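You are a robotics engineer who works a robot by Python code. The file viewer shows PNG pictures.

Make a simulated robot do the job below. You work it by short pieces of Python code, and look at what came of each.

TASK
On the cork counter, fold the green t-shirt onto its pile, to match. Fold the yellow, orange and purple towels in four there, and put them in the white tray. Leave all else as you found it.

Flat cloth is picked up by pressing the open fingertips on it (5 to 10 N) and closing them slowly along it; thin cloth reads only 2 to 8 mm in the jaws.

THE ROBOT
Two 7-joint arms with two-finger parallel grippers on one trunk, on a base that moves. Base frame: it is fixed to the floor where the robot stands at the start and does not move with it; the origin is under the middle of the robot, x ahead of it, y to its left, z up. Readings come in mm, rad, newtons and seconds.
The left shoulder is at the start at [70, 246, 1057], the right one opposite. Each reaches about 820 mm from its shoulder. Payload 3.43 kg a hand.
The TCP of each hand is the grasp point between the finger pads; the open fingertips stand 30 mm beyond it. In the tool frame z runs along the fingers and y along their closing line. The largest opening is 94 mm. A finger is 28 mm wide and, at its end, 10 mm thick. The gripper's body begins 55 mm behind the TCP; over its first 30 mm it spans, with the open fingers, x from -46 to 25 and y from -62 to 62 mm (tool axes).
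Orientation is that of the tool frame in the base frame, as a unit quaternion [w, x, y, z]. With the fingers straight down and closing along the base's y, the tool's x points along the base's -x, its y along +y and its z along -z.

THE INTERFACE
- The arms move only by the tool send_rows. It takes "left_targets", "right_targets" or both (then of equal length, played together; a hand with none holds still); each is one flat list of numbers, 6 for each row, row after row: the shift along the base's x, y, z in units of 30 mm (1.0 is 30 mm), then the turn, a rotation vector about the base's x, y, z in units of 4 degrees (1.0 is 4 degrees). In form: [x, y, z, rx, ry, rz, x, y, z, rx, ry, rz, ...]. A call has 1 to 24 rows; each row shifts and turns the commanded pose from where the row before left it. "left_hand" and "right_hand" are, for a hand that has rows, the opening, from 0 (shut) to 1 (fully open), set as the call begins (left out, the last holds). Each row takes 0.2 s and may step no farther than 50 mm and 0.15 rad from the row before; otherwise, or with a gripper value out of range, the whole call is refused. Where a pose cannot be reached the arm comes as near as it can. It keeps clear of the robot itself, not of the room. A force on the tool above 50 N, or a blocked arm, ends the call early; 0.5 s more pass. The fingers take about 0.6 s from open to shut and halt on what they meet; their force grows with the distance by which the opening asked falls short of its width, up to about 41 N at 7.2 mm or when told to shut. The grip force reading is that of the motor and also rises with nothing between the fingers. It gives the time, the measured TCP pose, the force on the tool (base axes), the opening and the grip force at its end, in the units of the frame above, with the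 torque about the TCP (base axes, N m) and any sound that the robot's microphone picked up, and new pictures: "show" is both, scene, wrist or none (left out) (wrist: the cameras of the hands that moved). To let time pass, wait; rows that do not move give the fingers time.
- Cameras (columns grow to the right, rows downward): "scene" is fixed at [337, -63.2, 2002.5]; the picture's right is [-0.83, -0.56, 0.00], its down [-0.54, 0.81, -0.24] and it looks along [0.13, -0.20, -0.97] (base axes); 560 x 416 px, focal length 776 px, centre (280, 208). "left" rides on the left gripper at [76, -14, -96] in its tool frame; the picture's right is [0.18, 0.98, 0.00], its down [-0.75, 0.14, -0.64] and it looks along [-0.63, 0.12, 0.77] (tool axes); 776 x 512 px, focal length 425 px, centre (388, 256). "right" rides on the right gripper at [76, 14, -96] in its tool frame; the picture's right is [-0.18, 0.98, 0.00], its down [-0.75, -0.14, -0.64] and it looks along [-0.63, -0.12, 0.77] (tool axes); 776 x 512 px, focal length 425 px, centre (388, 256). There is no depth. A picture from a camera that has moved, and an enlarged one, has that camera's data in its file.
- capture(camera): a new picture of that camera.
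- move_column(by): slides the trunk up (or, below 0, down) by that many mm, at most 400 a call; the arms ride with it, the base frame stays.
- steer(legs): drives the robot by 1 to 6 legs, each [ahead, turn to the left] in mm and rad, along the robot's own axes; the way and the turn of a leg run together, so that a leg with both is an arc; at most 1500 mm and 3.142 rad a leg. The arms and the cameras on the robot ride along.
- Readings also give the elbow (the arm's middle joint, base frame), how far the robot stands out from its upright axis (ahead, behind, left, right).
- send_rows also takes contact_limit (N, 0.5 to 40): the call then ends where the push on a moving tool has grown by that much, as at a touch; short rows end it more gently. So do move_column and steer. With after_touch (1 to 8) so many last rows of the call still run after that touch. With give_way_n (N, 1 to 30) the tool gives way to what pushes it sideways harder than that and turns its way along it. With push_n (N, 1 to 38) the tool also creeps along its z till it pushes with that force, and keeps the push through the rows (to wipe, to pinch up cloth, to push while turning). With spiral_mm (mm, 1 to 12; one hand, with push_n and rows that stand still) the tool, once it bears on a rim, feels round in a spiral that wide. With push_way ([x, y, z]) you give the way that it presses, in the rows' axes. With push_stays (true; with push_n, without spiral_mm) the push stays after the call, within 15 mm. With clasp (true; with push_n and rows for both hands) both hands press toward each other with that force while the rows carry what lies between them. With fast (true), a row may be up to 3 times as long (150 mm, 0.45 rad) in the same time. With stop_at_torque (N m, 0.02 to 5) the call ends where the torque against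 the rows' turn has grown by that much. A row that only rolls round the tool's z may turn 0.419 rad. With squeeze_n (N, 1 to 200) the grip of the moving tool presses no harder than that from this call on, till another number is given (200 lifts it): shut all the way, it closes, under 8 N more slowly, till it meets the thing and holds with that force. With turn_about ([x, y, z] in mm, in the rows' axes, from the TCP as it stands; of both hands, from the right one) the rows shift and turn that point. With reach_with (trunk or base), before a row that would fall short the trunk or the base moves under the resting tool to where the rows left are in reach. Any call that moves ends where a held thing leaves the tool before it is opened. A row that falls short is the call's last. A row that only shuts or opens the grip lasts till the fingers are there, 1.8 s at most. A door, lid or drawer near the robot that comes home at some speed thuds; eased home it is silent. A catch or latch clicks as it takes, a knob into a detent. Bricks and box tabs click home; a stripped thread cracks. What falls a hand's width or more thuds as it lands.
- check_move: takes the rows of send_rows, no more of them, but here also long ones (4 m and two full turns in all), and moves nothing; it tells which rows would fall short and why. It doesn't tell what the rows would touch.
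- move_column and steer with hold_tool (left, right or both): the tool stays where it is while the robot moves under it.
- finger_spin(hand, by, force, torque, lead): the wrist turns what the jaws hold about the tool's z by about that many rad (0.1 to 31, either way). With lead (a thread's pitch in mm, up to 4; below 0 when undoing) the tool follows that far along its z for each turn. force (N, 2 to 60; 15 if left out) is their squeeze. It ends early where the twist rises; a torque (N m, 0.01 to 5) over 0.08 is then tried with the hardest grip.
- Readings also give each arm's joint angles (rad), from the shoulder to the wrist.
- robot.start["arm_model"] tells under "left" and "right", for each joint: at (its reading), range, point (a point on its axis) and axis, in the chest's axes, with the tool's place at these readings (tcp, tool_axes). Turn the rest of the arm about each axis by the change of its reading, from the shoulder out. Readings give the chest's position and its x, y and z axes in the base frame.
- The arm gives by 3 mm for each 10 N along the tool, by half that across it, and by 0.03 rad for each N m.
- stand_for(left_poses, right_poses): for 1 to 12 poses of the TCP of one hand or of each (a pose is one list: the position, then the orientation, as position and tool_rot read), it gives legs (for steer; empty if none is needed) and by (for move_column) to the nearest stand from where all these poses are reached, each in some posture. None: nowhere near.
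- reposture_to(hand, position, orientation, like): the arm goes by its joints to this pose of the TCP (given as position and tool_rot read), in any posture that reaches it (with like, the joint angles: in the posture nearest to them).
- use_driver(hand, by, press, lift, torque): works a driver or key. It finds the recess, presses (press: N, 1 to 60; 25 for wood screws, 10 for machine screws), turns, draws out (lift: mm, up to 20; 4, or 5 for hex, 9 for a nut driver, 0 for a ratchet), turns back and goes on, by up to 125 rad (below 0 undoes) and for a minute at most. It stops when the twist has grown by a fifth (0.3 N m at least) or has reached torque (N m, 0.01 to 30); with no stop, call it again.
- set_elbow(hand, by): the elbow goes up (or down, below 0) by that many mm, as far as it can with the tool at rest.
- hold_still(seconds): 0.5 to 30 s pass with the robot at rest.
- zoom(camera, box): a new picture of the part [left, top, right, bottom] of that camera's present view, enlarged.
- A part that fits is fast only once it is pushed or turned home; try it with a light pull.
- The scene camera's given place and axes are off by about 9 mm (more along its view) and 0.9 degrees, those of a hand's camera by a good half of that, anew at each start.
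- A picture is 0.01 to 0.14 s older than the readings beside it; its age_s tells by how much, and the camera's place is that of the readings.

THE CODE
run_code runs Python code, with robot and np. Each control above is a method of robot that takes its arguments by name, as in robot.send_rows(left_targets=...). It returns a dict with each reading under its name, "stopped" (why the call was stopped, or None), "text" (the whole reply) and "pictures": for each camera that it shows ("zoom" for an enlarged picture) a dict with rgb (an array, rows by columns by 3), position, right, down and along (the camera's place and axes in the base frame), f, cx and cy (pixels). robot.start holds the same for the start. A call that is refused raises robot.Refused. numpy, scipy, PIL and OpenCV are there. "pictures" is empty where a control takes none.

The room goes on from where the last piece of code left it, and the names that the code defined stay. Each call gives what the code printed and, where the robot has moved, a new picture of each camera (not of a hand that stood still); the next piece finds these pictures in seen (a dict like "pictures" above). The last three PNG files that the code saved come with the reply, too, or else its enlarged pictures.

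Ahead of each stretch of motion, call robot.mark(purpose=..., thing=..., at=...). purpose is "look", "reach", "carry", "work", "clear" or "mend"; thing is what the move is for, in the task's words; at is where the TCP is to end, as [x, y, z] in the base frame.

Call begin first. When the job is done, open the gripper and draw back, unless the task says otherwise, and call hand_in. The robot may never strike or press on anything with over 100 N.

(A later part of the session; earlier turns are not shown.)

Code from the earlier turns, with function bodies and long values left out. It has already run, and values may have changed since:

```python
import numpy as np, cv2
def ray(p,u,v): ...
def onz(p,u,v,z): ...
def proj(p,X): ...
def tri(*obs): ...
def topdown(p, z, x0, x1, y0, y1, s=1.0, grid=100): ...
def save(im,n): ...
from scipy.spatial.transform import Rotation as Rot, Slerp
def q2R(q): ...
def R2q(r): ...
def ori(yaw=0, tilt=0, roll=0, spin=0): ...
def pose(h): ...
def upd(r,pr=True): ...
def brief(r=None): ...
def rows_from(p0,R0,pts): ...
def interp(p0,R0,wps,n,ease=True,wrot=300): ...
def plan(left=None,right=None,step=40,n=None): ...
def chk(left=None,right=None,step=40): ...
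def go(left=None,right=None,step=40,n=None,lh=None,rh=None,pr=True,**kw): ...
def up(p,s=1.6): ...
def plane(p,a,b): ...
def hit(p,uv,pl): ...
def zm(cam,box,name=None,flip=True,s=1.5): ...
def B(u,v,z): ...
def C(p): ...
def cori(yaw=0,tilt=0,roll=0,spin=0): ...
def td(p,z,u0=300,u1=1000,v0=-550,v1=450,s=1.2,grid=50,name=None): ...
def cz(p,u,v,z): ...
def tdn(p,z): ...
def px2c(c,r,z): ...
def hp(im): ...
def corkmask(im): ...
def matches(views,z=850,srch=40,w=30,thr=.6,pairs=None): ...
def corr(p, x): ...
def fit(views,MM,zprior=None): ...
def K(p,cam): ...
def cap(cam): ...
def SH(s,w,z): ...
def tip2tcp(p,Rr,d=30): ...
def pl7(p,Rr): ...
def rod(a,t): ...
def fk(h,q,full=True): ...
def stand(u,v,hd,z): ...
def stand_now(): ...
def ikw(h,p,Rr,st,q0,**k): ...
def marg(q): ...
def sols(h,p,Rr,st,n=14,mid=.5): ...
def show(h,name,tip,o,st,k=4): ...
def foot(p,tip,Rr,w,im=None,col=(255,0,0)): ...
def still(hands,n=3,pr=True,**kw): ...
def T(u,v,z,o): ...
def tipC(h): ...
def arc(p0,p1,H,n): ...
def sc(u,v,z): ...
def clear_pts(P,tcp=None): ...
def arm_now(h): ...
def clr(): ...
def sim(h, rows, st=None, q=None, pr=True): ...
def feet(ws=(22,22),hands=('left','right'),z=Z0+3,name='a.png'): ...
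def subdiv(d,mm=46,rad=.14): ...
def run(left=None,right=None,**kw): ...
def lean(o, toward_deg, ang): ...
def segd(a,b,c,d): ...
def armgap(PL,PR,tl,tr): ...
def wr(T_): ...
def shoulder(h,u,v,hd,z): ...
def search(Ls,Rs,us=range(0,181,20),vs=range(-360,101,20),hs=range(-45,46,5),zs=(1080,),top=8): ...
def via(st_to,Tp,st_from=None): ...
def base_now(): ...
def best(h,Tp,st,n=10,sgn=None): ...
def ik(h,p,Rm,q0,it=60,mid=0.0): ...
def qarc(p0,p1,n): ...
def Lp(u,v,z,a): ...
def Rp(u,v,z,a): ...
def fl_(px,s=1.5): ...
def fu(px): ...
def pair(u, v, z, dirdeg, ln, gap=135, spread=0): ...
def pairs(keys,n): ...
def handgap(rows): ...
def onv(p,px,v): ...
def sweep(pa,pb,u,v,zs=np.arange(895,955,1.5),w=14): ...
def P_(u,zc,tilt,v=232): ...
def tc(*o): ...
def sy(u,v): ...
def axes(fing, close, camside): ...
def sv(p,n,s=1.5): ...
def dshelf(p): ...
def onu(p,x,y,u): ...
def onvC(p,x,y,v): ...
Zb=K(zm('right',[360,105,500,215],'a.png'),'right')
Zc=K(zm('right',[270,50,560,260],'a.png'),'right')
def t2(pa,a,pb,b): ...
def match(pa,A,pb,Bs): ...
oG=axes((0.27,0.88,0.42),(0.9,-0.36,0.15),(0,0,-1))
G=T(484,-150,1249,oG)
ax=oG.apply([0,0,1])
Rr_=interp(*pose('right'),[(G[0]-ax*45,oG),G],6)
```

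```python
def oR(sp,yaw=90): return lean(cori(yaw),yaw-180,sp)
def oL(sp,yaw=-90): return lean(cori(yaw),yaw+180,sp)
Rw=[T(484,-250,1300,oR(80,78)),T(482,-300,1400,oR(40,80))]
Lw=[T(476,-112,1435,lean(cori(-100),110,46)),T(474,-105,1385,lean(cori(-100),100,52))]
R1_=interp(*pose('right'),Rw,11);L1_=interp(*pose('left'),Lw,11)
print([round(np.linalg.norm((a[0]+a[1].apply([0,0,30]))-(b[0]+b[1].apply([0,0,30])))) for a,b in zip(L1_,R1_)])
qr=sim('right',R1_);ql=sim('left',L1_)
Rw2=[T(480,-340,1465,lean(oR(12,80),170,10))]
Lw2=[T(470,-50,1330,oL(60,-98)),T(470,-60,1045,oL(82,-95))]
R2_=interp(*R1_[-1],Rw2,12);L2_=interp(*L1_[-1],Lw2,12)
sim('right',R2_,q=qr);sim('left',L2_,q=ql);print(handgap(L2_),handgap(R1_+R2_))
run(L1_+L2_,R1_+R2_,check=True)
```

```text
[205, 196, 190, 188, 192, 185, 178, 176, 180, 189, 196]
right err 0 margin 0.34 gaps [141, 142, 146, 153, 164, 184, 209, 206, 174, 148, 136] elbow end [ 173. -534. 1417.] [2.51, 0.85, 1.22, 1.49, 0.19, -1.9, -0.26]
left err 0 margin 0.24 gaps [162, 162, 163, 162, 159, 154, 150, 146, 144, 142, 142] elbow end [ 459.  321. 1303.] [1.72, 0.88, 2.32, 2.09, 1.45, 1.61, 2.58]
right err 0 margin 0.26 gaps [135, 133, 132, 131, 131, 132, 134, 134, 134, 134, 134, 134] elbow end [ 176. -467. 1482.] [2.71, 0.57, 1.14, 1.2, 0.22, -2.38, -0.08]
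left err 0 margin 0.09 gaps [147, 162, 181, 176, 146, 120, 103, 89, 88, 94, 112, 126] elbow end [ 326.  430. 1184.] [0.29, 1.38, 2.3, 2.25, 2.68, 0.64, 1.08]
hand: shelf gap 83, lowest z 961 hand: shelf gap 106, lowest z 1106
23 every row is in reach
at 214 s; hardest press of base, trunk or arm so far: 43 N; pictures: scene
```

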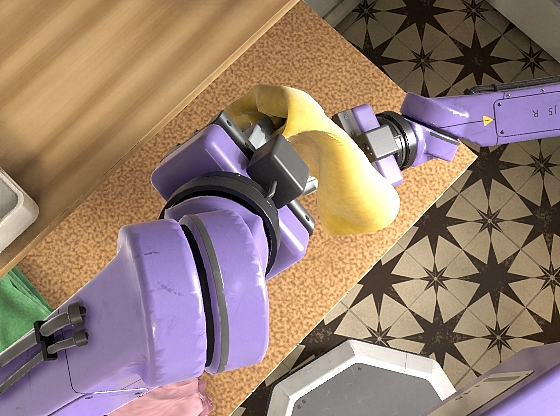

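```python
Rw=[T(482,-265,1300,oR(80,78)),T(472,-345,1400,oR(40,80))]
Lw=[T(477,-128,1435,lean(cori(-100),110,44)),T(478,-150,1385,lean(cori(-102),95,48))]
R1_=interp(*pose('right'),Rw,11);L1_=interp(*pose('left'),Lw,11)
print([round(np.linalg.norm((a[0]+a[1].apply([0,0,30]))-(b[0]+b[1].apply([0,0,30])))) for a,b in zip(L1_,R1_)])
qr=sim('right',R1_);ql=sim('left',L1_)
Rw2=[T(455,-410,1465,lean(oR(12,80),170,10))]
Lw2=[T(480,-115,1340,oL(52,-102)),T(475,-125,1045,oL(80,-100))]
R2_=interp(*R1_[-1],Rw2,12);L2_=interp(*L1_[-1],Lw2,12)
sim('right',R2_,q=qr);sim('left',L2_,q=ql);print(handgap(L2_),handgap(R1_+R2_))
robot.mark(purpose='work',thing='yellow towel',at=Rw2[-1][0].round().tolist())
if run(L1_+L2_,R1_+R2_,check=True):
    r=run(L1_,R1_)
    if not r['stopped']:
        still(['left'],1,left_hand=60/94,pr=False)
        robot.mark(purpose='reach',thing='yellow towel',at=Lw2[-1][0].round().tolist())
        r=run(L2_,R2_)
    clr()
```

```text
[205, 194, 187, 185, 186, 179, 173, 173, 178, 188, 196]
right err 0 margin 0.34 gaps [141, 143, 147, 155, 166, 186, 212, 210, 180, 156, 145] elbow end [ 163. -548. 1401.] [2.48, 0.93, 1.26, 1.46, 0.21, -2.04, -0.22]
left err 0 margin 0.24 gaps [162, 161, 161, 159, 153, 146, 140, 133, 127, 122, 119] elbow end [ 488.  260. 1306.] [1.71, 0.64, 2.32, 1.94, 1.31, 1.76, 2.52]
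right err 0 margin 0.25 gaps [145, 144, 144, 145, 147, 149, 152, 154, 155, 156, 158, 159] elbow end [ 156. -499. 1463.] [2.72, 0.71, 1.15, 1.21, 0.27, -2.56, -0.04]
left err 0 margin 0.21 gaps [115, 114, 117, 125, 125, 109, 88, 70, 65, 70, 88, 103] elbow end [ 354.  383. 1111.] [0.39, 1.06, 2.31, 2.15, 2.1, 0.71, 1.58]
hand: shelf gap 65, lowest z 965 hand: shelf gap 106, lowest z 1106
23 every row is in reach
t 216.9 stopped: None | sound: None
  l [ 444.  -212.2 1405.5] F [-1.   2.3 -0.8] w 7.6 g 30.2 elb [ 524.  175. 1314.] j [1.74, 0.67, 2.27, 1.94, 1.36, 1.71, 2.53]
  r [ 393.5 -443.6 1422.9] F [0.  0.6 2.3] w 6.8 g 34.4 elb [  60. -569. 1402.] j [2.48, 0.93, 1.26, 1.46, 0.21, -2.04, -0.22]
  tips [ 477.1 -149.9 1385.4] [ 471.1 -345.6 1399.8]
t 220.7 stopped: None | sound: None
  l [ 454.6 -181.6 1050.2] F [-0.8  3.6 -1.5] w 59.5 g 0.1 elb [ 432.  314. 1134.] j [0.55, 1.12, 2.13, 2.15, 2.28, 0.64, 1.48]
  r [ 365.3 -489.8 1494.4] F [-0.4  0.2  0.4] w 6.8 g 34.9 elb [  61. -519. 1464.] j [2.73, 0.72, 1.14, 1.21, 0.27, -2.54, -0.05]
  tips [ 474.9 -124.8 1045.1] [ 454.6 -409.6 1465.5]
   left elbow [ 367.  387. 1135.] wrist [ 513.   89. 1083.] shelf gap [214. 104. 106.]
   right elbow [ 155. -500. 1464.] wrist [ 409. -449. 1678.] shelf gap [454. 169. 161.]
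at 221 s; hardest press of base, trunk or arm so far: 43 N; pictures: scene, right, left
```

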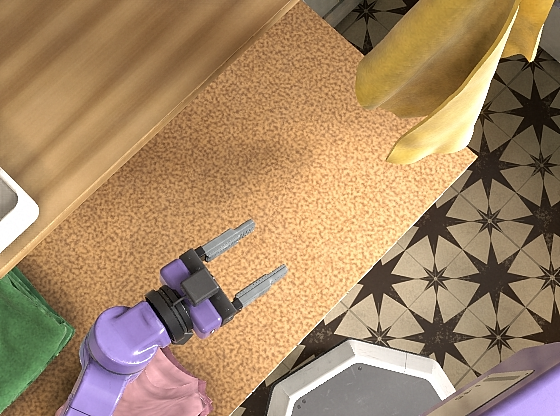

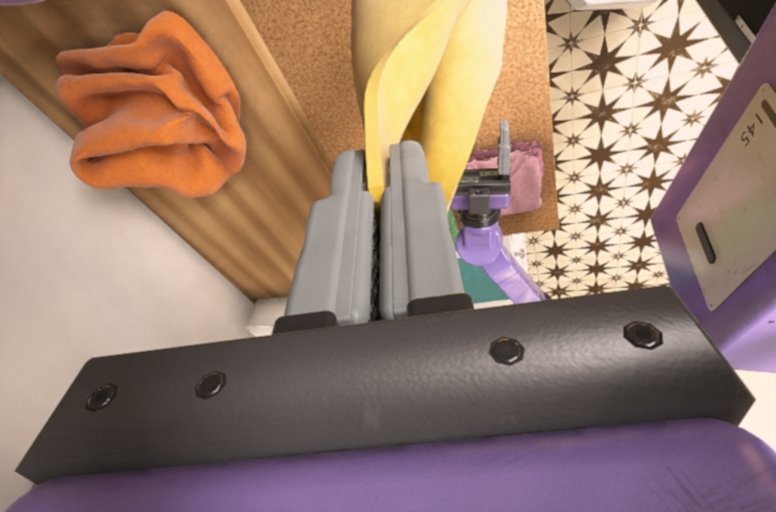

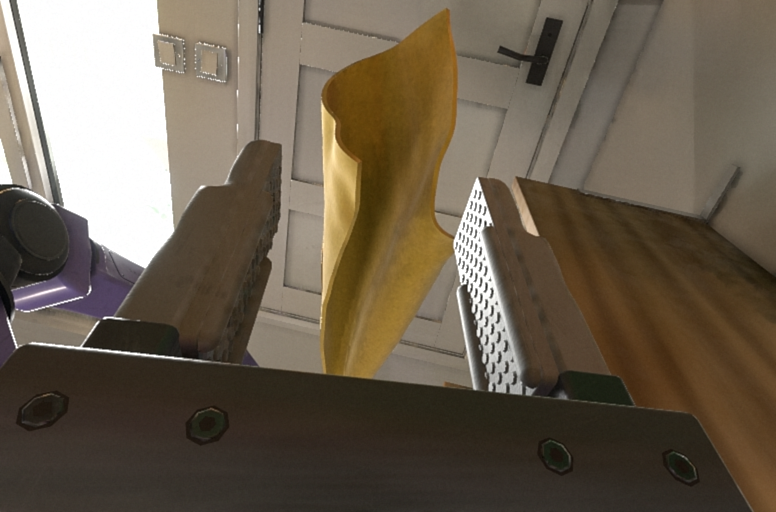

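```python
import time
time.sleep(2.5)
Za=K(zm('left',[230,0,560,260],'a.png'),'left')
Zs=K(zm('scene',[330,0,560,180],'b.png',flip=False,s=2),'scene')
Ro5=cap('right')
```

```text
at 226 s; hardest press of base, trunk or arm so far: 43 N; pictures: a.png, b.png
```

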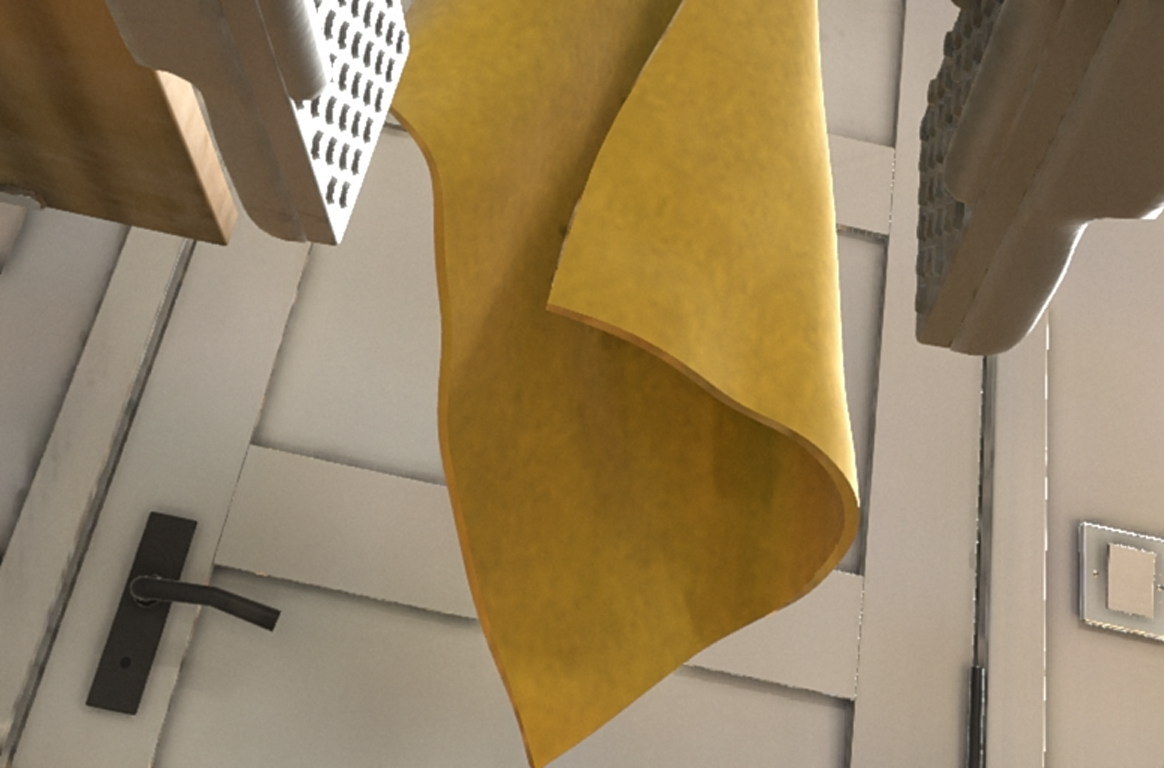

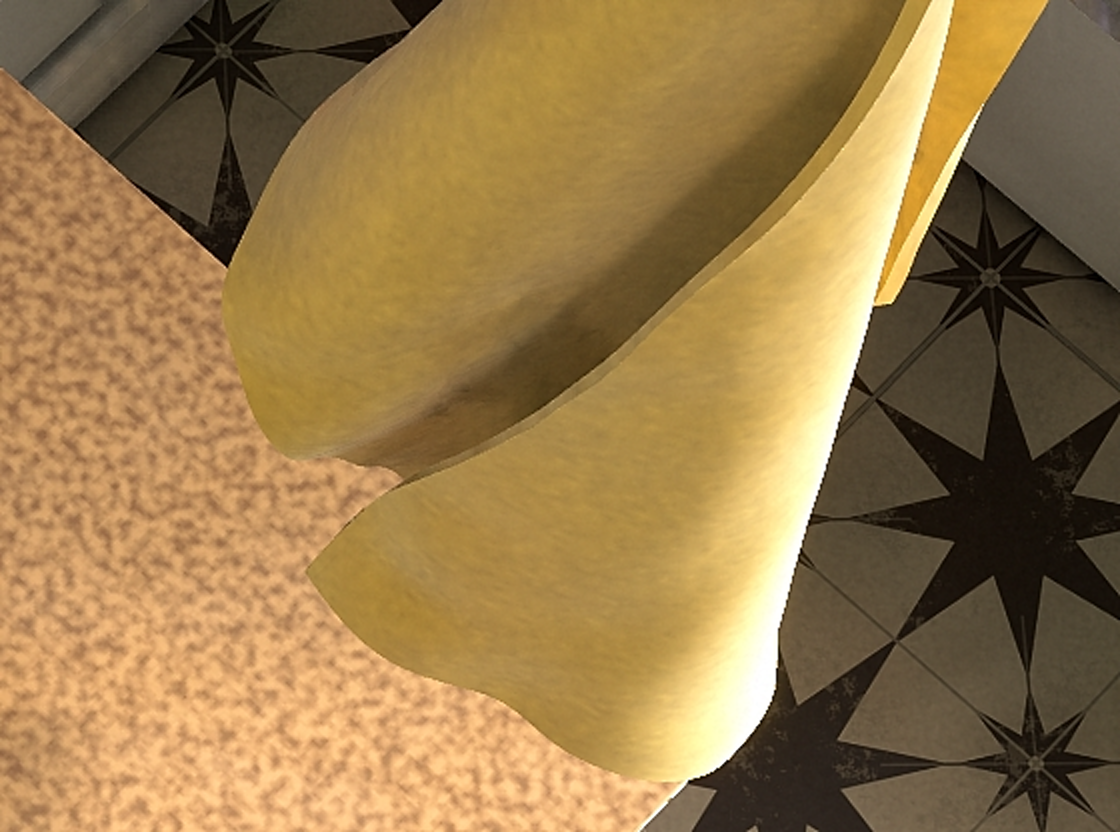

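```python
ims=[]
for i in range(4):
    p=cap('left');ims.append(up(p,1)[150:512,250:520]);time.sleep(.35)
save(np.hstack(ims),'c.png')
Za=K(zm('left',[230,0,560,260],'a.png'),'left')
Zs=K(zm('scene',[330,0,560,180],'b.png',flip=False,s=2),'scene')
```

```text
at 231 s; hardest press of base, trunk or arm so far: 43 N; pictures: c.png, a.png, b.png
```

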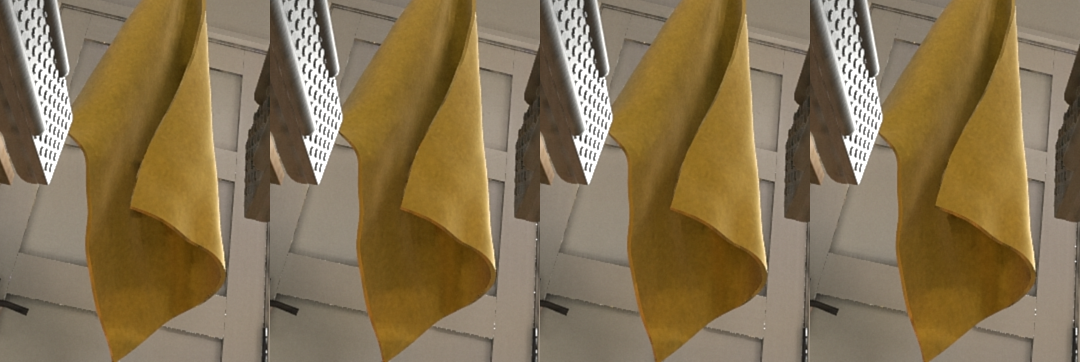

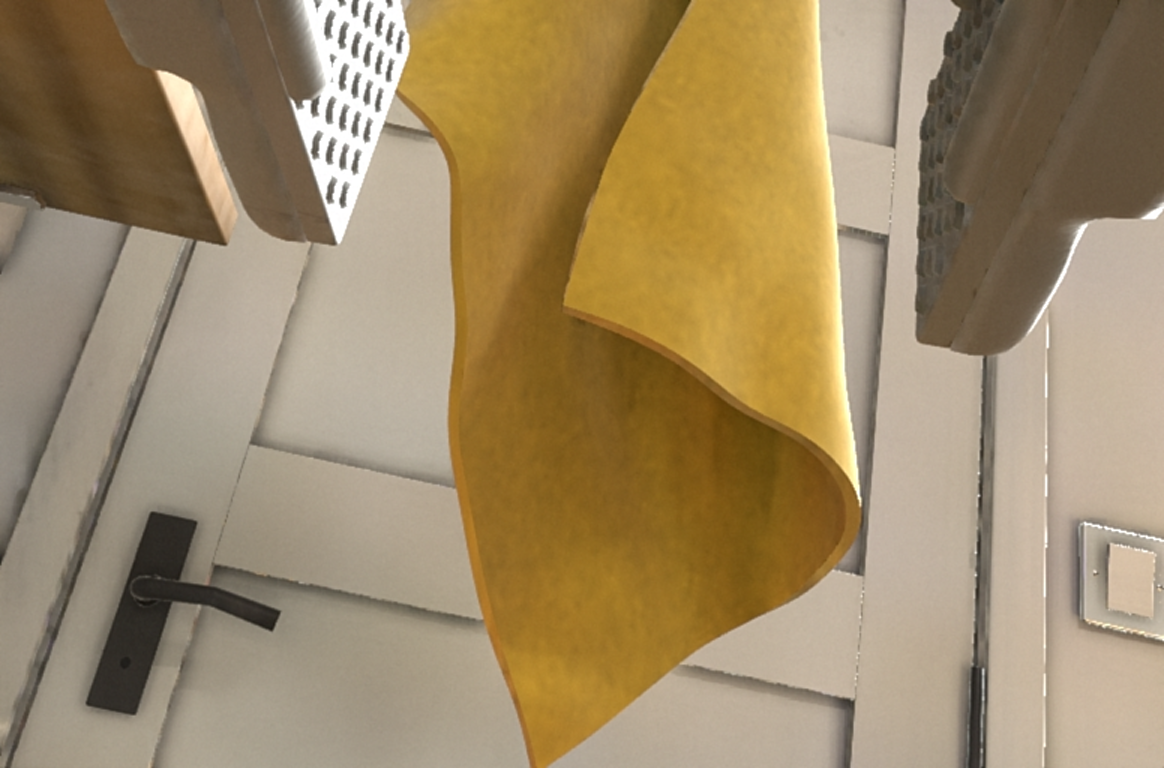

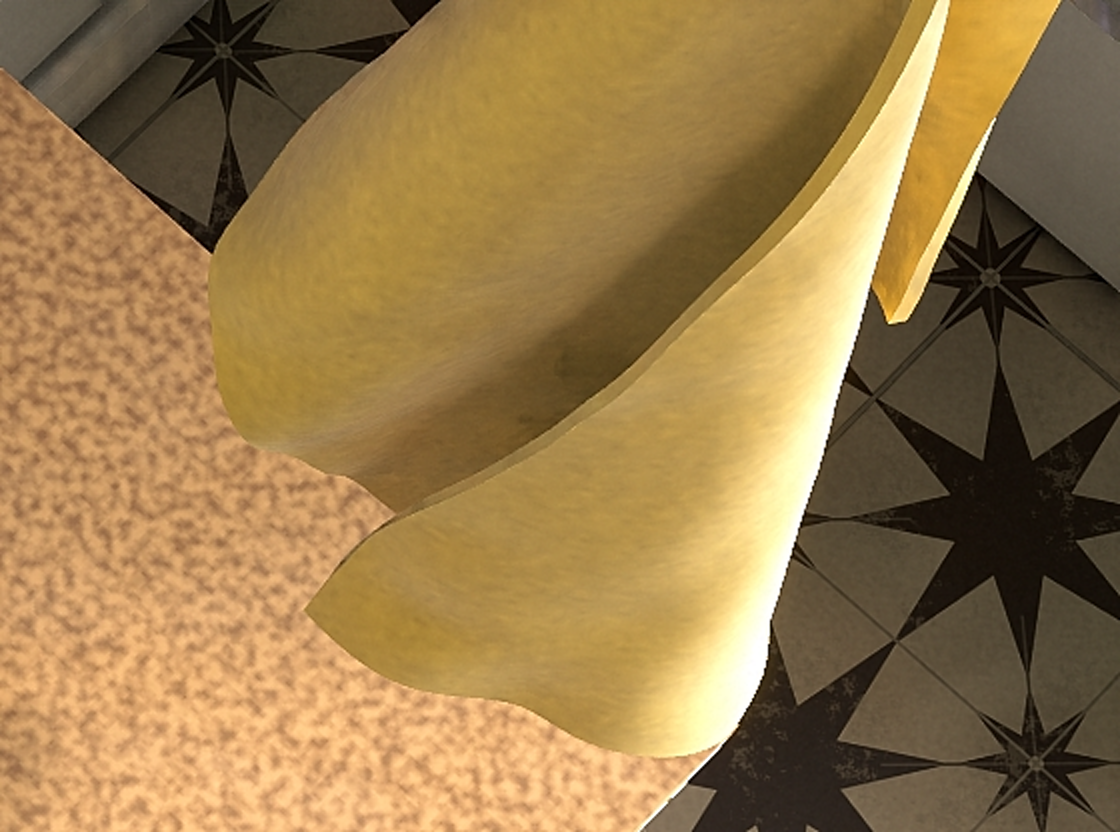

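```python
def mt(pa,A,fa,pb,Bs,fb):
    Bs=np.array(Bs,float);Bd=np.vstack([np.linspace(Bs[i],Bs[i+1],20) for i in range(len(Bs)-1)]) if len(Bs)>1 else Bs;out=[]
    for a in A:
        c=[tc((pa,*fa(a)),(pb,*fb(b))) for b in Bd];k=int(np.argmin([np.max(x[1]) for x in c]));out.append((c[k][0].round().tolist(),round(float(np.max(c[k][1])),1)))
    return out
f2=lambda p:(p[0]/2,p[1]/2)
print(mt(Za,[(565,310)],fl_,Zs,[(305,608)],f2))
print(mt(Za,[(610,328),(660,350),(700,378),(750,410)],fl_,Zs,[(305,608),(345,650),(400,684),(460,697),(520,705),(580,740),(660,757)],f2))
print(mt(Za,[(580,240),(610,150),(650,70),(688,5)],fl_,Zs,[(305,608),(350,555),(400,515),(500,468),(600,398),(700,300)],f2))
```

```text
[([468.0, -326.0, 1087.0], 0.4)]
[([455.0, -325.0, 1085.0], 0.2), ([440.0, -328.0, 1083.0], 0.0), ([427.0, -336.0, 1080.0], 0.0), ([410.0, -349.0, 1077.0], 0.1)]
[([467.0, -336.0, 1110.0], 0.1), ([464.0, -326.0, 1135.0], 0.5), ([456.0, -334.0, 1167.0], 0.0), ([448.0, -335.0, 1194.0], 0.1)]
at 231 s; hardest press of base, trunk or arm so far: 43 N; pictures: none, as the robot has not moved
```

```python
oRn=Rot.from_euler('z',45,degrees=True)*pose('right')[1]
R3_=interp(*pose('right'),[T(465,-385,1465,oRn)],9)
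oA=oL(82,-113)
L3_=interp(*pose('left'),[T(445,-245,1108,oA)],9)
sim('right',R3_);sim('left',L3_);print(handgap(L3_))
robot.mark(purpose='reach',thing='yellow towel',at=T(410,-335,1100,oA)[0].round().tolist())
if run(L3_,R3_,check=True):
    r=run(L3_,R3_);clr()
    time.sleep(3)
    Za=K(zm('left',[230,40,560,300],'a.png'),'left')
    Zs=K(zm('scene',[330,0,560,230],'b.png',flip=False,s=2),'scene')
```

```text
right err 0 margin 0.17 gaps [157, 153, 148, 143, 138, 133, 127, 120, 116] elbow end [ 177. -442. 1498.] [2.79, 0.45, 0.73, 1.0, 0.79, -2.69, -0.87]
left err 0 margin 0.37 gaps [100, 94, 88, 82, 77, 71, 66, 61, 59] elbow end [ 448.  280. 1116.] [0.92, 0.7, 1.94, 1.97, 2.07, 0.72, 1.78]
hand: shelf gap 72, lowest z 968
9 every row is in reach
t 233.5 stopped: None | sound: None
  l [ 408.5 -296.7 1112.5] F [-1.5  4.  -2. ] w 59.5 g 0.0 elb [ 492.  195. 1118.] j [0.93, 0.71, 1.93, 1.98, 2.08, 0.71, 1.79]
  r [ 384.6 -470.8 1493.5] F [-0.5  0.3  0.6] w 6.6 g 34.0 elb [ 101. -489. 1481.] j [2.68, 0.53, 0.99, 1.0, 0.75, -2.84, -0.62]
  tips [ 444.3 -244.7 1108.3] [ 464.5 -384.7 1464.6]
   left elbow [ 448.  282. 1118.] wrist [ 528.  -44. 1140.] shelf gap [140.  61.  63.]
   right elbow [ 188. -463. 1481.] wrist [ 460. -444. 1677.] shelf gap [417. 118. 119.]
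at 237 s; hardest press of base, trunk or arm so far: 43 N; pictures: scene, right, left, a.png, b.png
```

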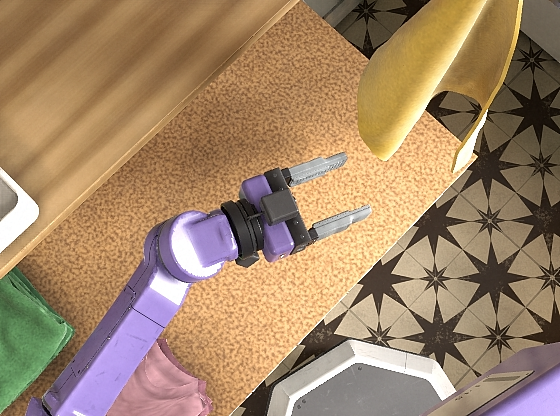

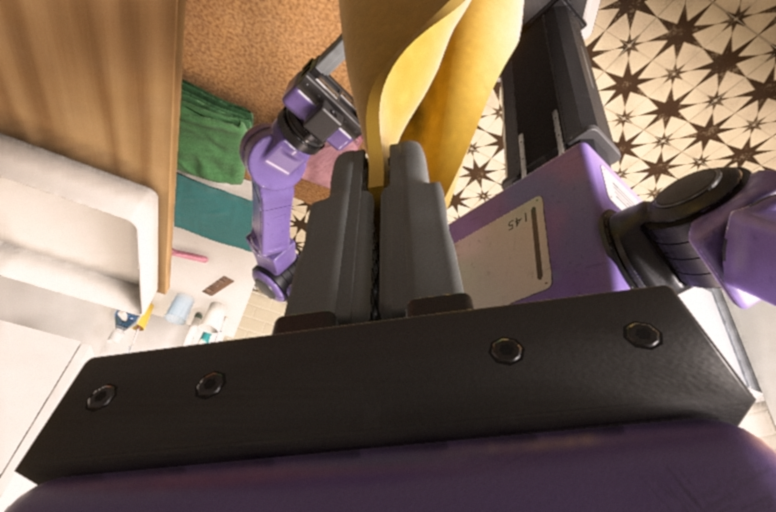

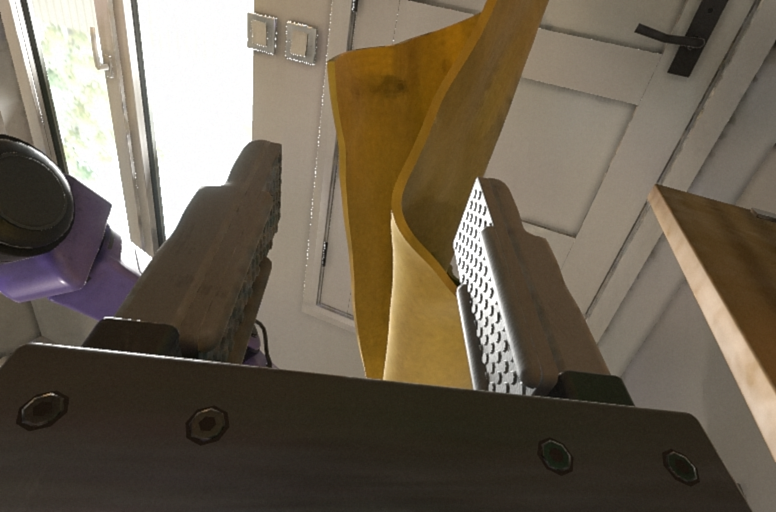

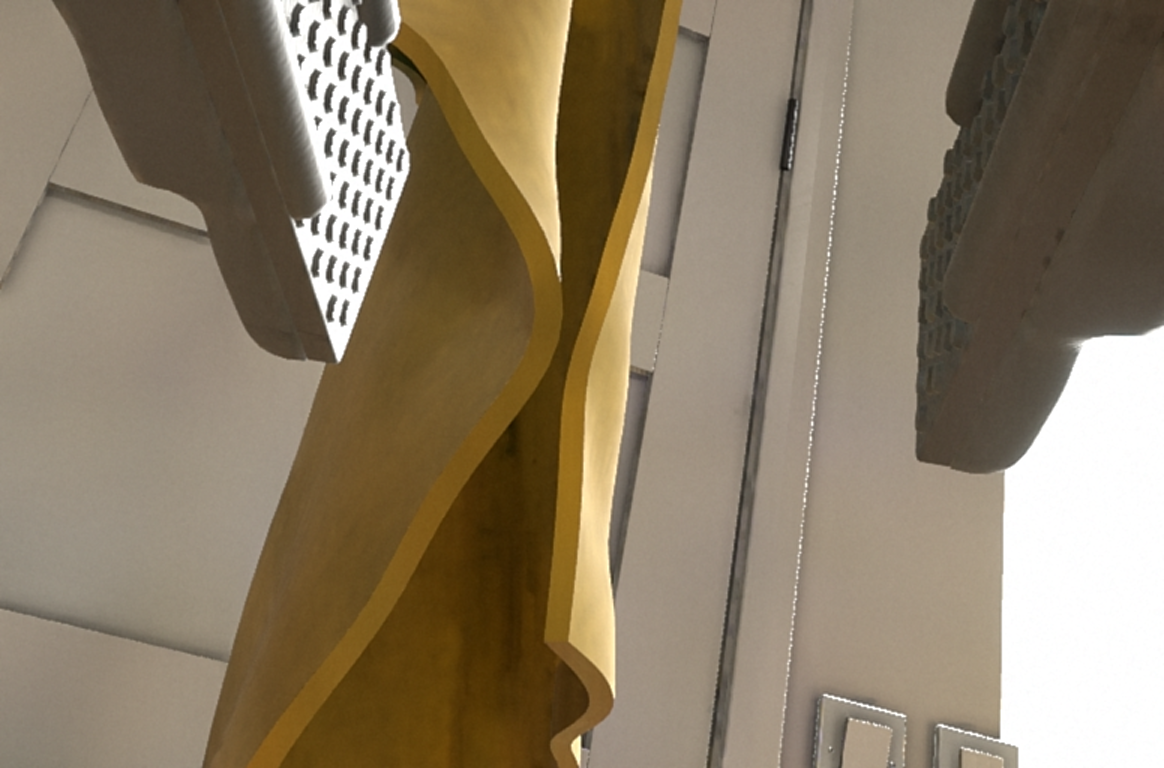

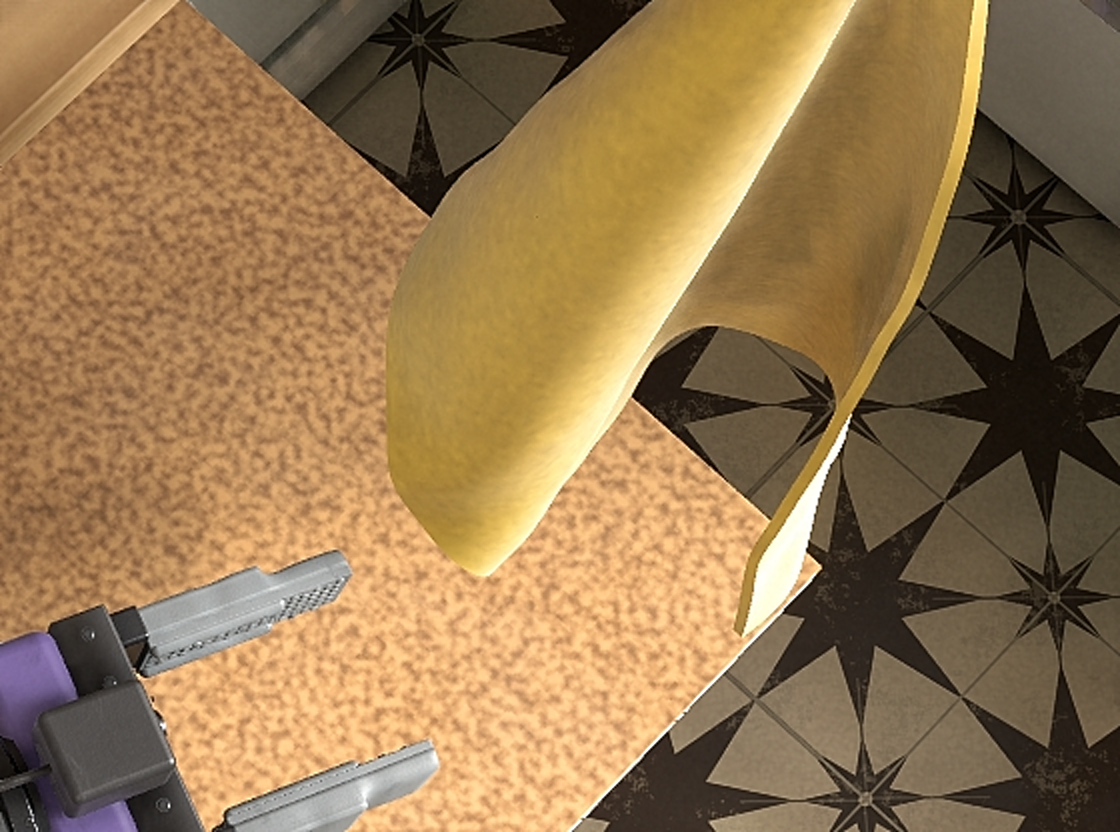

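```python
time.sleep(2)
ims=[];ims2=[];PP=[]
for i in range(5):
    p=cap('left');s=cap('scene');PP.append((p,s));ims.append(cv2.resize(p['rgb'][0:200,280:480],None,fx=1.3,fy=1.3));ims2.append(cv2.resize(s['rgb'][80:210,380:510],None,fx=2,fy=2))
save(np.vstack([np.hstack(ims),np.hstack(ims2)]),'c.png')
Za=K(zm('left',[230,0,560,260],'a.png'),'left')
Zs=K(zm('scene',[330,0,560,230],'b.png',flip=False,s=2),'scene')
```

```text
at 241 s; hardest press of base, trunk or arm so far: 43 N; pictures: c.png, a.png, b.png
```

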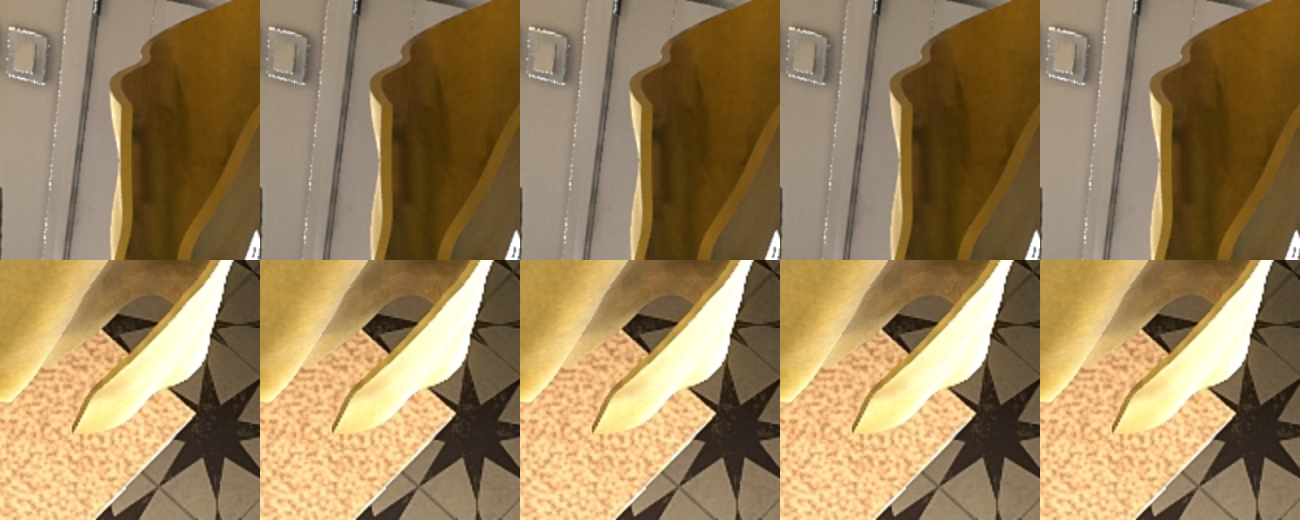

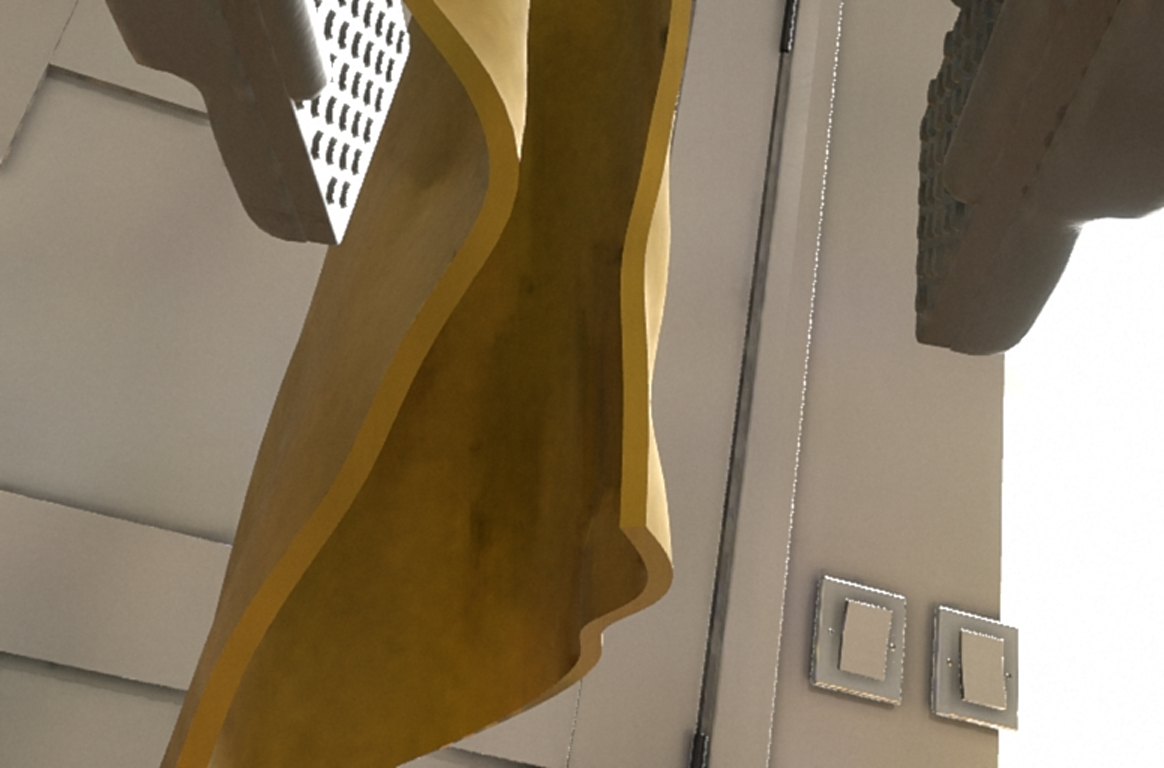

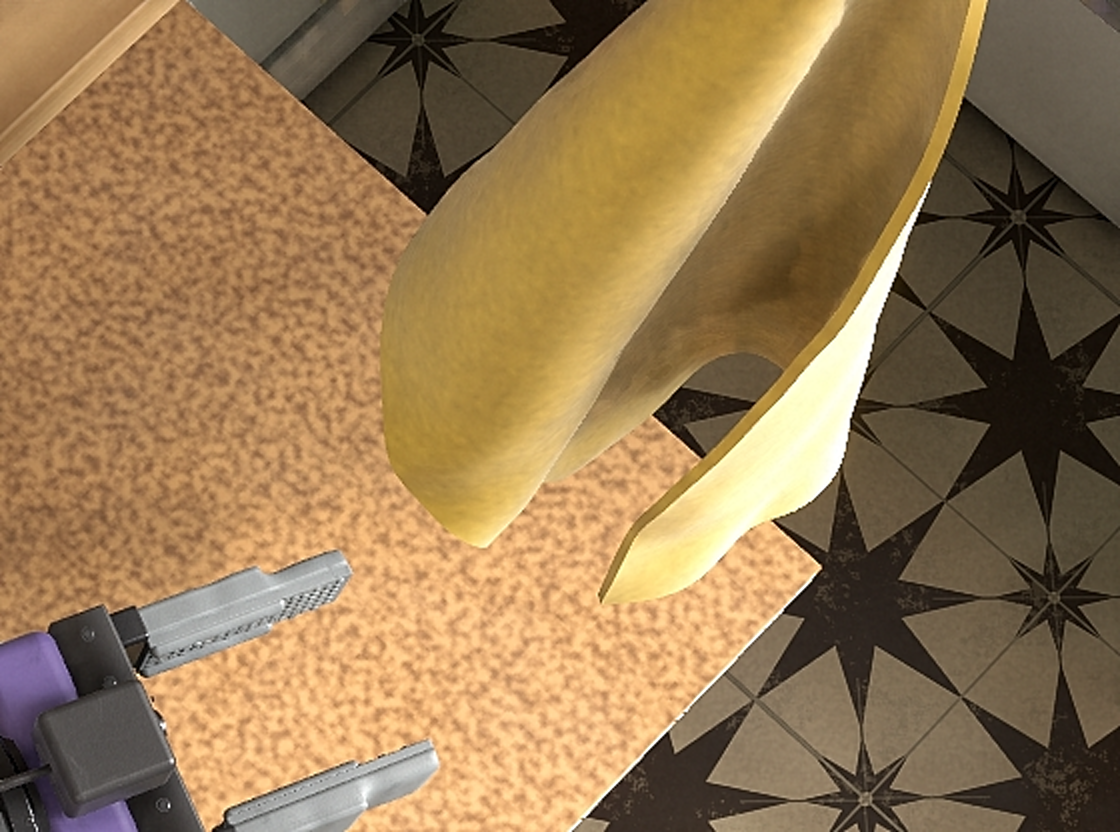

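```python
print(mt(Za,[(632,527)],fl_,Zs,[(603,601)],f2))
print(mt(Za,[(655,560),(650,595),(600,625)],fl_,Zs,[(603,601),(650,598),(700,578),(750,530),(810,505)],f2))
print(mt(Za,[(636,400),(634,270),(660,120)],fl_,Zs,[(603,601),(637,525),(700,465),(790,370),(860,280)],f2))
print('lobe',mt(Za,[(505,170),(480,240),(420,340),(360,460)],fl_,Zs,[(390,470),(440,530),(485,548),(545,485),(640,420)],f2))
ims=[];ims2=[];PP=[]
for i in range(5):
    p=cap('left');s=cap('scene');PP.append((p,s));ims.append(cv2.resize(p['rgb'][0:200,280:480],None,fx=1.3,fy=1.3));ims2.append(cv2.resize(s['rgb'][80:210,380:510],None,fx=2,fy=2))
save(np.vstack([np.hstack(ims),np.hstack(ims2)]),'c.png')
```

```text
[([409.0, -322.0, 1087.0], 0.6)]
[([401.0, -330.0, 1084.0], 0.1), ([400.0, -334.0, 1080.0], 0.0), ([410.0, -327.0, 1072.0], 0.5)]
[([411.0, -326.0, 1108.0], 0.0), ([413.0, -330.0, 1132.0], 0.2), ([410.0, -341.0, 1168.0], 0.0)]
lobe [([445.0, -316.0, 1136.0], 0.0), ([439.0, -353.0, 1137.0], 0.0), ([454.0, -300.0, 1101.0], 0.0), ([457.0, -306.0, 1084.0], 0.0)]
at 241 s; hardest press of base, trunk or arm so far: 43 N; pictures: c.png
```

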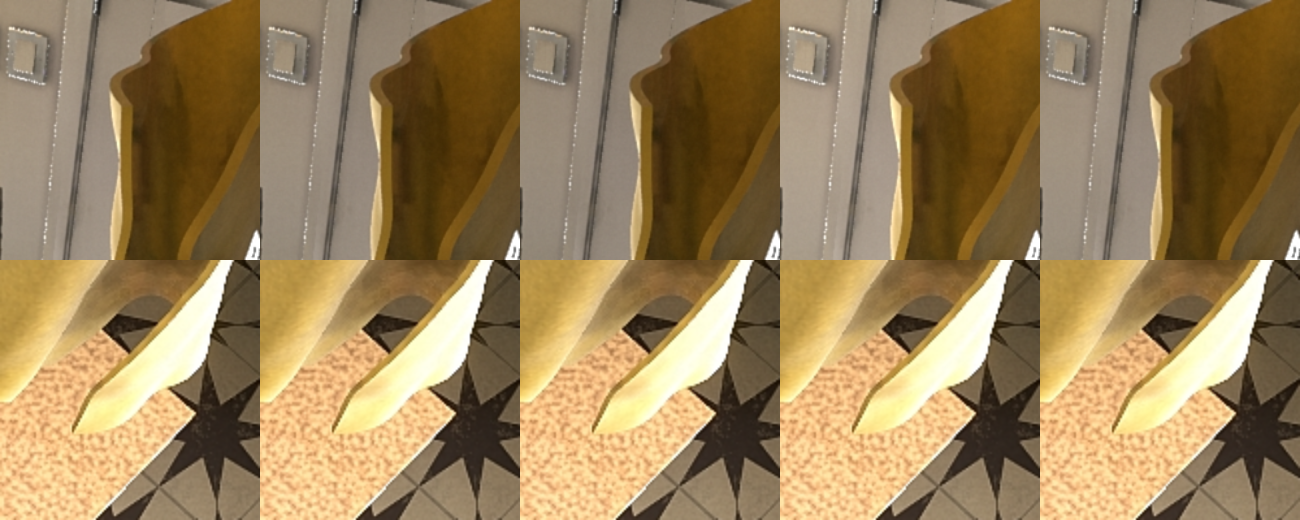

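```python
upd(robot.hold_still(seconds=2),False)
ims=[];ims2=[];PP=[]
for i in range(5):
    p=cap('left');s=cap('scene');PP.append((p,s));ims.append(cv2.resize(p['rgb'][0:200,280:480],None,fx=1.3,fy=1.3));ims2.append(cv2.resize(s['rgb'][80:210,380:510],None,fx=2,fy=2))
save(np.vstack([np.hstack(ims),np.hstack(ims2)]),'c.png')
```

```text
at 243 s; hardest press of base, trunk or arm so far: 43 N; pictures: scene, c.png
```

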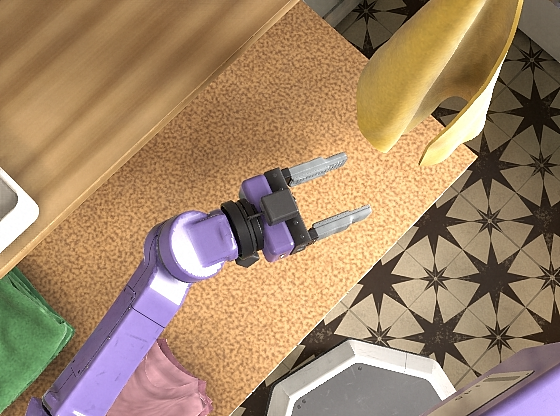

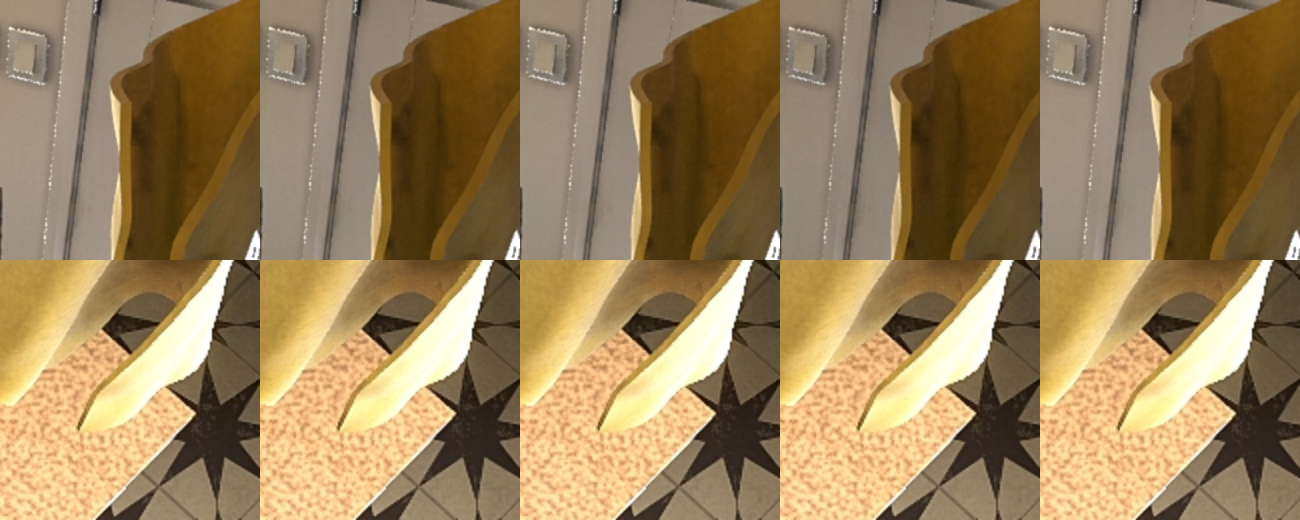

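```python
c1,e=tc((PP[-1][0],377,80),(PP[-1][1],419,165.3));print(c1,e)
oA=oL(79,-113);f=C(oA.apply([0,0,1]));upv=-C(oA.apply([1,0,0]))
tp=c1+26*f+15*upv;print(tp,f,upv)
G=T(*tp,oA)
L4_=interp(*pose('left'),[(G[0]-oA.apply([0,0,55]),oA),G],5);sim('left',L4_)
robot.mark(purpose='reach',thing='yellow towel',at=G[0].round().tolist())
if run(L4_,check=True):
    r=run(L4_,lh=40/94)
    if not r['stopped']: r=still(['left'],3,left_hand=0,squeeze_n=30)
```

```text
[ 407.4 -324.1 1086.8] [0.3, 0.3]
[ 396.3 -350.2 1096.6] [-0.4 -0.9 -0.2] [-0.1 -0.2  1. ]
left err 0 margin 0.54 gaps [65, 76, 87, 99, 105] elbow end [ 479.  184. 1128.] [1.09, 0.38, 1.72, 1.82, 1.9, 0.48, 2.11]
5 every row is in reach
t 244.4 stopped: None | sound: None
  l [ 341.9 -392.1 1102.6] F [-0.9  3.7 -1. ] w 39.6 g 0.1 elb [ 503.   93. 1125.] j [1.08, 0.38, 1.74, 1.82, 1.87, 0.5, 2.11]
  r [ 384.9 -470.7 1493.7] F [-0.1  0.2  0.8] w 6.8 g 34.9 elb [ 101. -489. 1480.] j [2.68, 0.53, 0.99, 0.99, 0.76, -2.84, -0.62]
  tips [ 396.  -350.3 1096.8] [ 464.8 -384.5 1464.8]
t 246.7 stopped: None | sound: None
  l [ 342.3 -392.5 1102.6] F [-0.6  4.  -1.4] w 4.0 g 25.3 elb [ 503.   93. 1125.] j [1.08, 0.38, 1.74, 1.82, 1.87, 0.51, 2.11]
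  r [ 384.9 -470.9 1493.5] F [-0.2 -0.1  0.3] w 6.8 g 35.0 elb [ 101. -489. 1480.] j [2.68, 0.53, 0.99, 0.99, 0.76, -2.84, -0.62]
at 247 s; hardest press of base, trunk or arm so far: 43 N; pictures: scene, left
```

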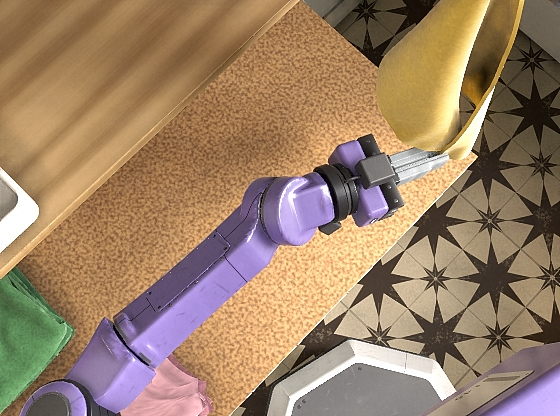

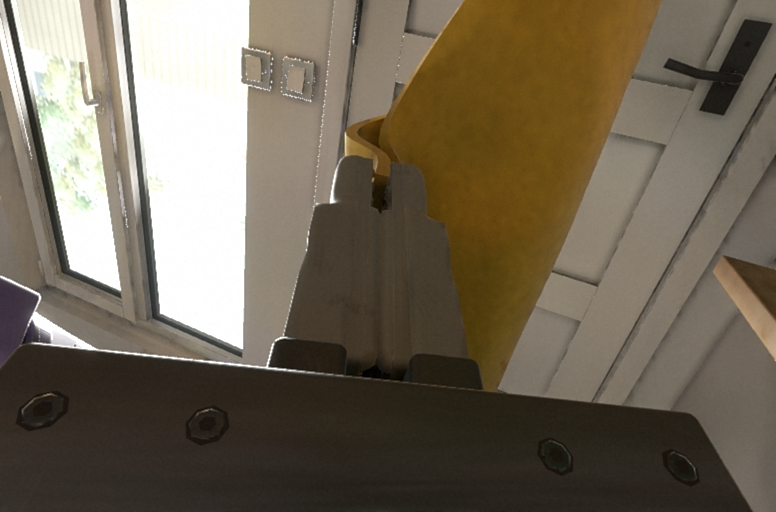

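```python
def pr2(u,v,z,ln,gap,sp=0,d=0): return pair(u,v,z,d,ln,gap,sp)
# spread: the line between the tips swings from upright to level
def swing(Lt,Rt,n,gap):
    (pl0,ol0),(pr0,or0)=pose('left'),pose('right')
    tl0,tr0=tipC('left'),tipC('right')
    tl1=C(Lt[0]+Lt[1].apply([0,0,30]));tr1=C(Rt[0]+Rt[1].apply([0,0,30]))
    d0,d1=tl0-tr0,tl1-tr1;g0=np.linalg.norm(d0);g1=np.linalg.norm(d1)
    rv=np.cross(d0,d1);rv=rv/np.linalg.norm(rv)*np.arccos(d0@d1/g0/g1)
    w=np.ones(n);w[0]=w[-1]=.55;S=np.cumsum(w)/w.sum();Ls=[];Rs=[]
    for s in S:
        tr=tr0+(tr1-tr0)*s;d=Rot.from_rotvec(rv*s).apply(d0/g0)*(g0+(g1-g0)*s-gap*np.sin(np.pi*s))
        Ls.append(T(*(tr+d),Rot.from_rotvec((Lt[1]*ol0.inv()).as_rotvec()*s)*ol0));Rs.append(T(*tr,Rot.from_rotvec((Rt[1]*or0.inv()).as_rotvec()*s)*or0))
    return Ls,Rs
Lt,Rt=pr2(450,-205,1215,10,372,5)
Ls,Rs=swing(Lt,Rt,16,15)
ql=sim('left',Ls);qr=sim('right',Rs);print(handgap(Ls),handgap(Rs));run(Ls,Rs,check=True)
keys=[(450,-205,1215,0,10,372,5),(420,-205,1135,0,15,372,0),(470,-205,1075,0,22,372,0),(560,-205,1005,0,35,372,0),(666,-205,951,0,42,372,0),(578,-205,981,0,42,372,0),(520,-205,965,0,42,372,0),(468,-205,885,0,45,372,0)]
Lf,Rf=pairs(keys,24)
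for st in (stand_now(),stand(87.5,-51.4,12,1253)):
    sim('left',Lf,st,ql);sim('right',Rf,st,qr)
print(robot.check_move(left_targets=rows_from(*pose('left'),Ls[1::2]+Lf[1::2]),right_targets=rows_from(*pose('right'),Rs[1::2]+Rf[1::2]))['text'])
```

```text
left err 0 margin 0.01 gaps [100, 89, 90, 96, 108, 123, 138, 152, 158, 164, 172, 181, 191, 202, 213, 219] elbow end [ 417.  333. 1386.] [2.3, 0.9, 1.5, 2.29, 1.44, 1.92, 2.59]
right err 0 margin 0.21 gaps [119, 123, 127, 132, 139, 146, 155, 164, 174, 185, 196, 208, 220, 233, 224, 220] elbow end [ 117. -565. 1388.] [2.69, 1.07, 0.86, 2.04, -0.49, -1.76, -0.48]
hand: shelf gap 125, lowest z 1020 hand: shelf gap 104, lowest z 1285
16 every row is in reach
left err 0 margin 0.0 gaps [217, 215, 200, 171, 144, 127, 119, 116, 113, 110, 109, 103, 92, 84, 80, 94, 110, 111, 111, 110, 115, 126, 142, 153] elbow end [ 439.  285. 1105.] [0.94, 0.71, 1.26, 2.35, -0.8, 2.24, 2.76]
right err 3 margin 0.0 gaps [217, 215, 216, 211, 195, 180, 166, 153, 140, 128, 117, 103, 91, 84, 80, 94, 110, 129, 156, 185, 212, 240, 268, 284] elbow end [ 112. -596. 1215.] [1.33, 1.32, 1.05, 2.28, -2.86, -0.87, 0.15]
left err 0 margin 0.22 gaps [217, 215, 216, 211, 195, 180, 166, 153, 140, 128, 117, 103, 92, 84, 80, 94, 110, 129, 156, 185, 212, 223, 237, 248] elbow end [ 337.  308. 1112.] [1.09, 0.28, 1.22, 2.07, -0.46, 1.89, 2.75]
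right err 86 margin 0.0 gaps [217, 215, 209, 195, 175, 161, 151, 142, 134, 128, 117, 103, 91, 84, 80, 94, 110, 129, 156, 185, 214, 242, 268, 284] elbow end [  23. -491. 1179.] [1.78, 2.57, 0.52, 2.48, -2.86, -0.62, -0.64]
every row is in reach
at 248 s; hardest press of base, trunk or arm so far: 43 N; pictures: scene
```

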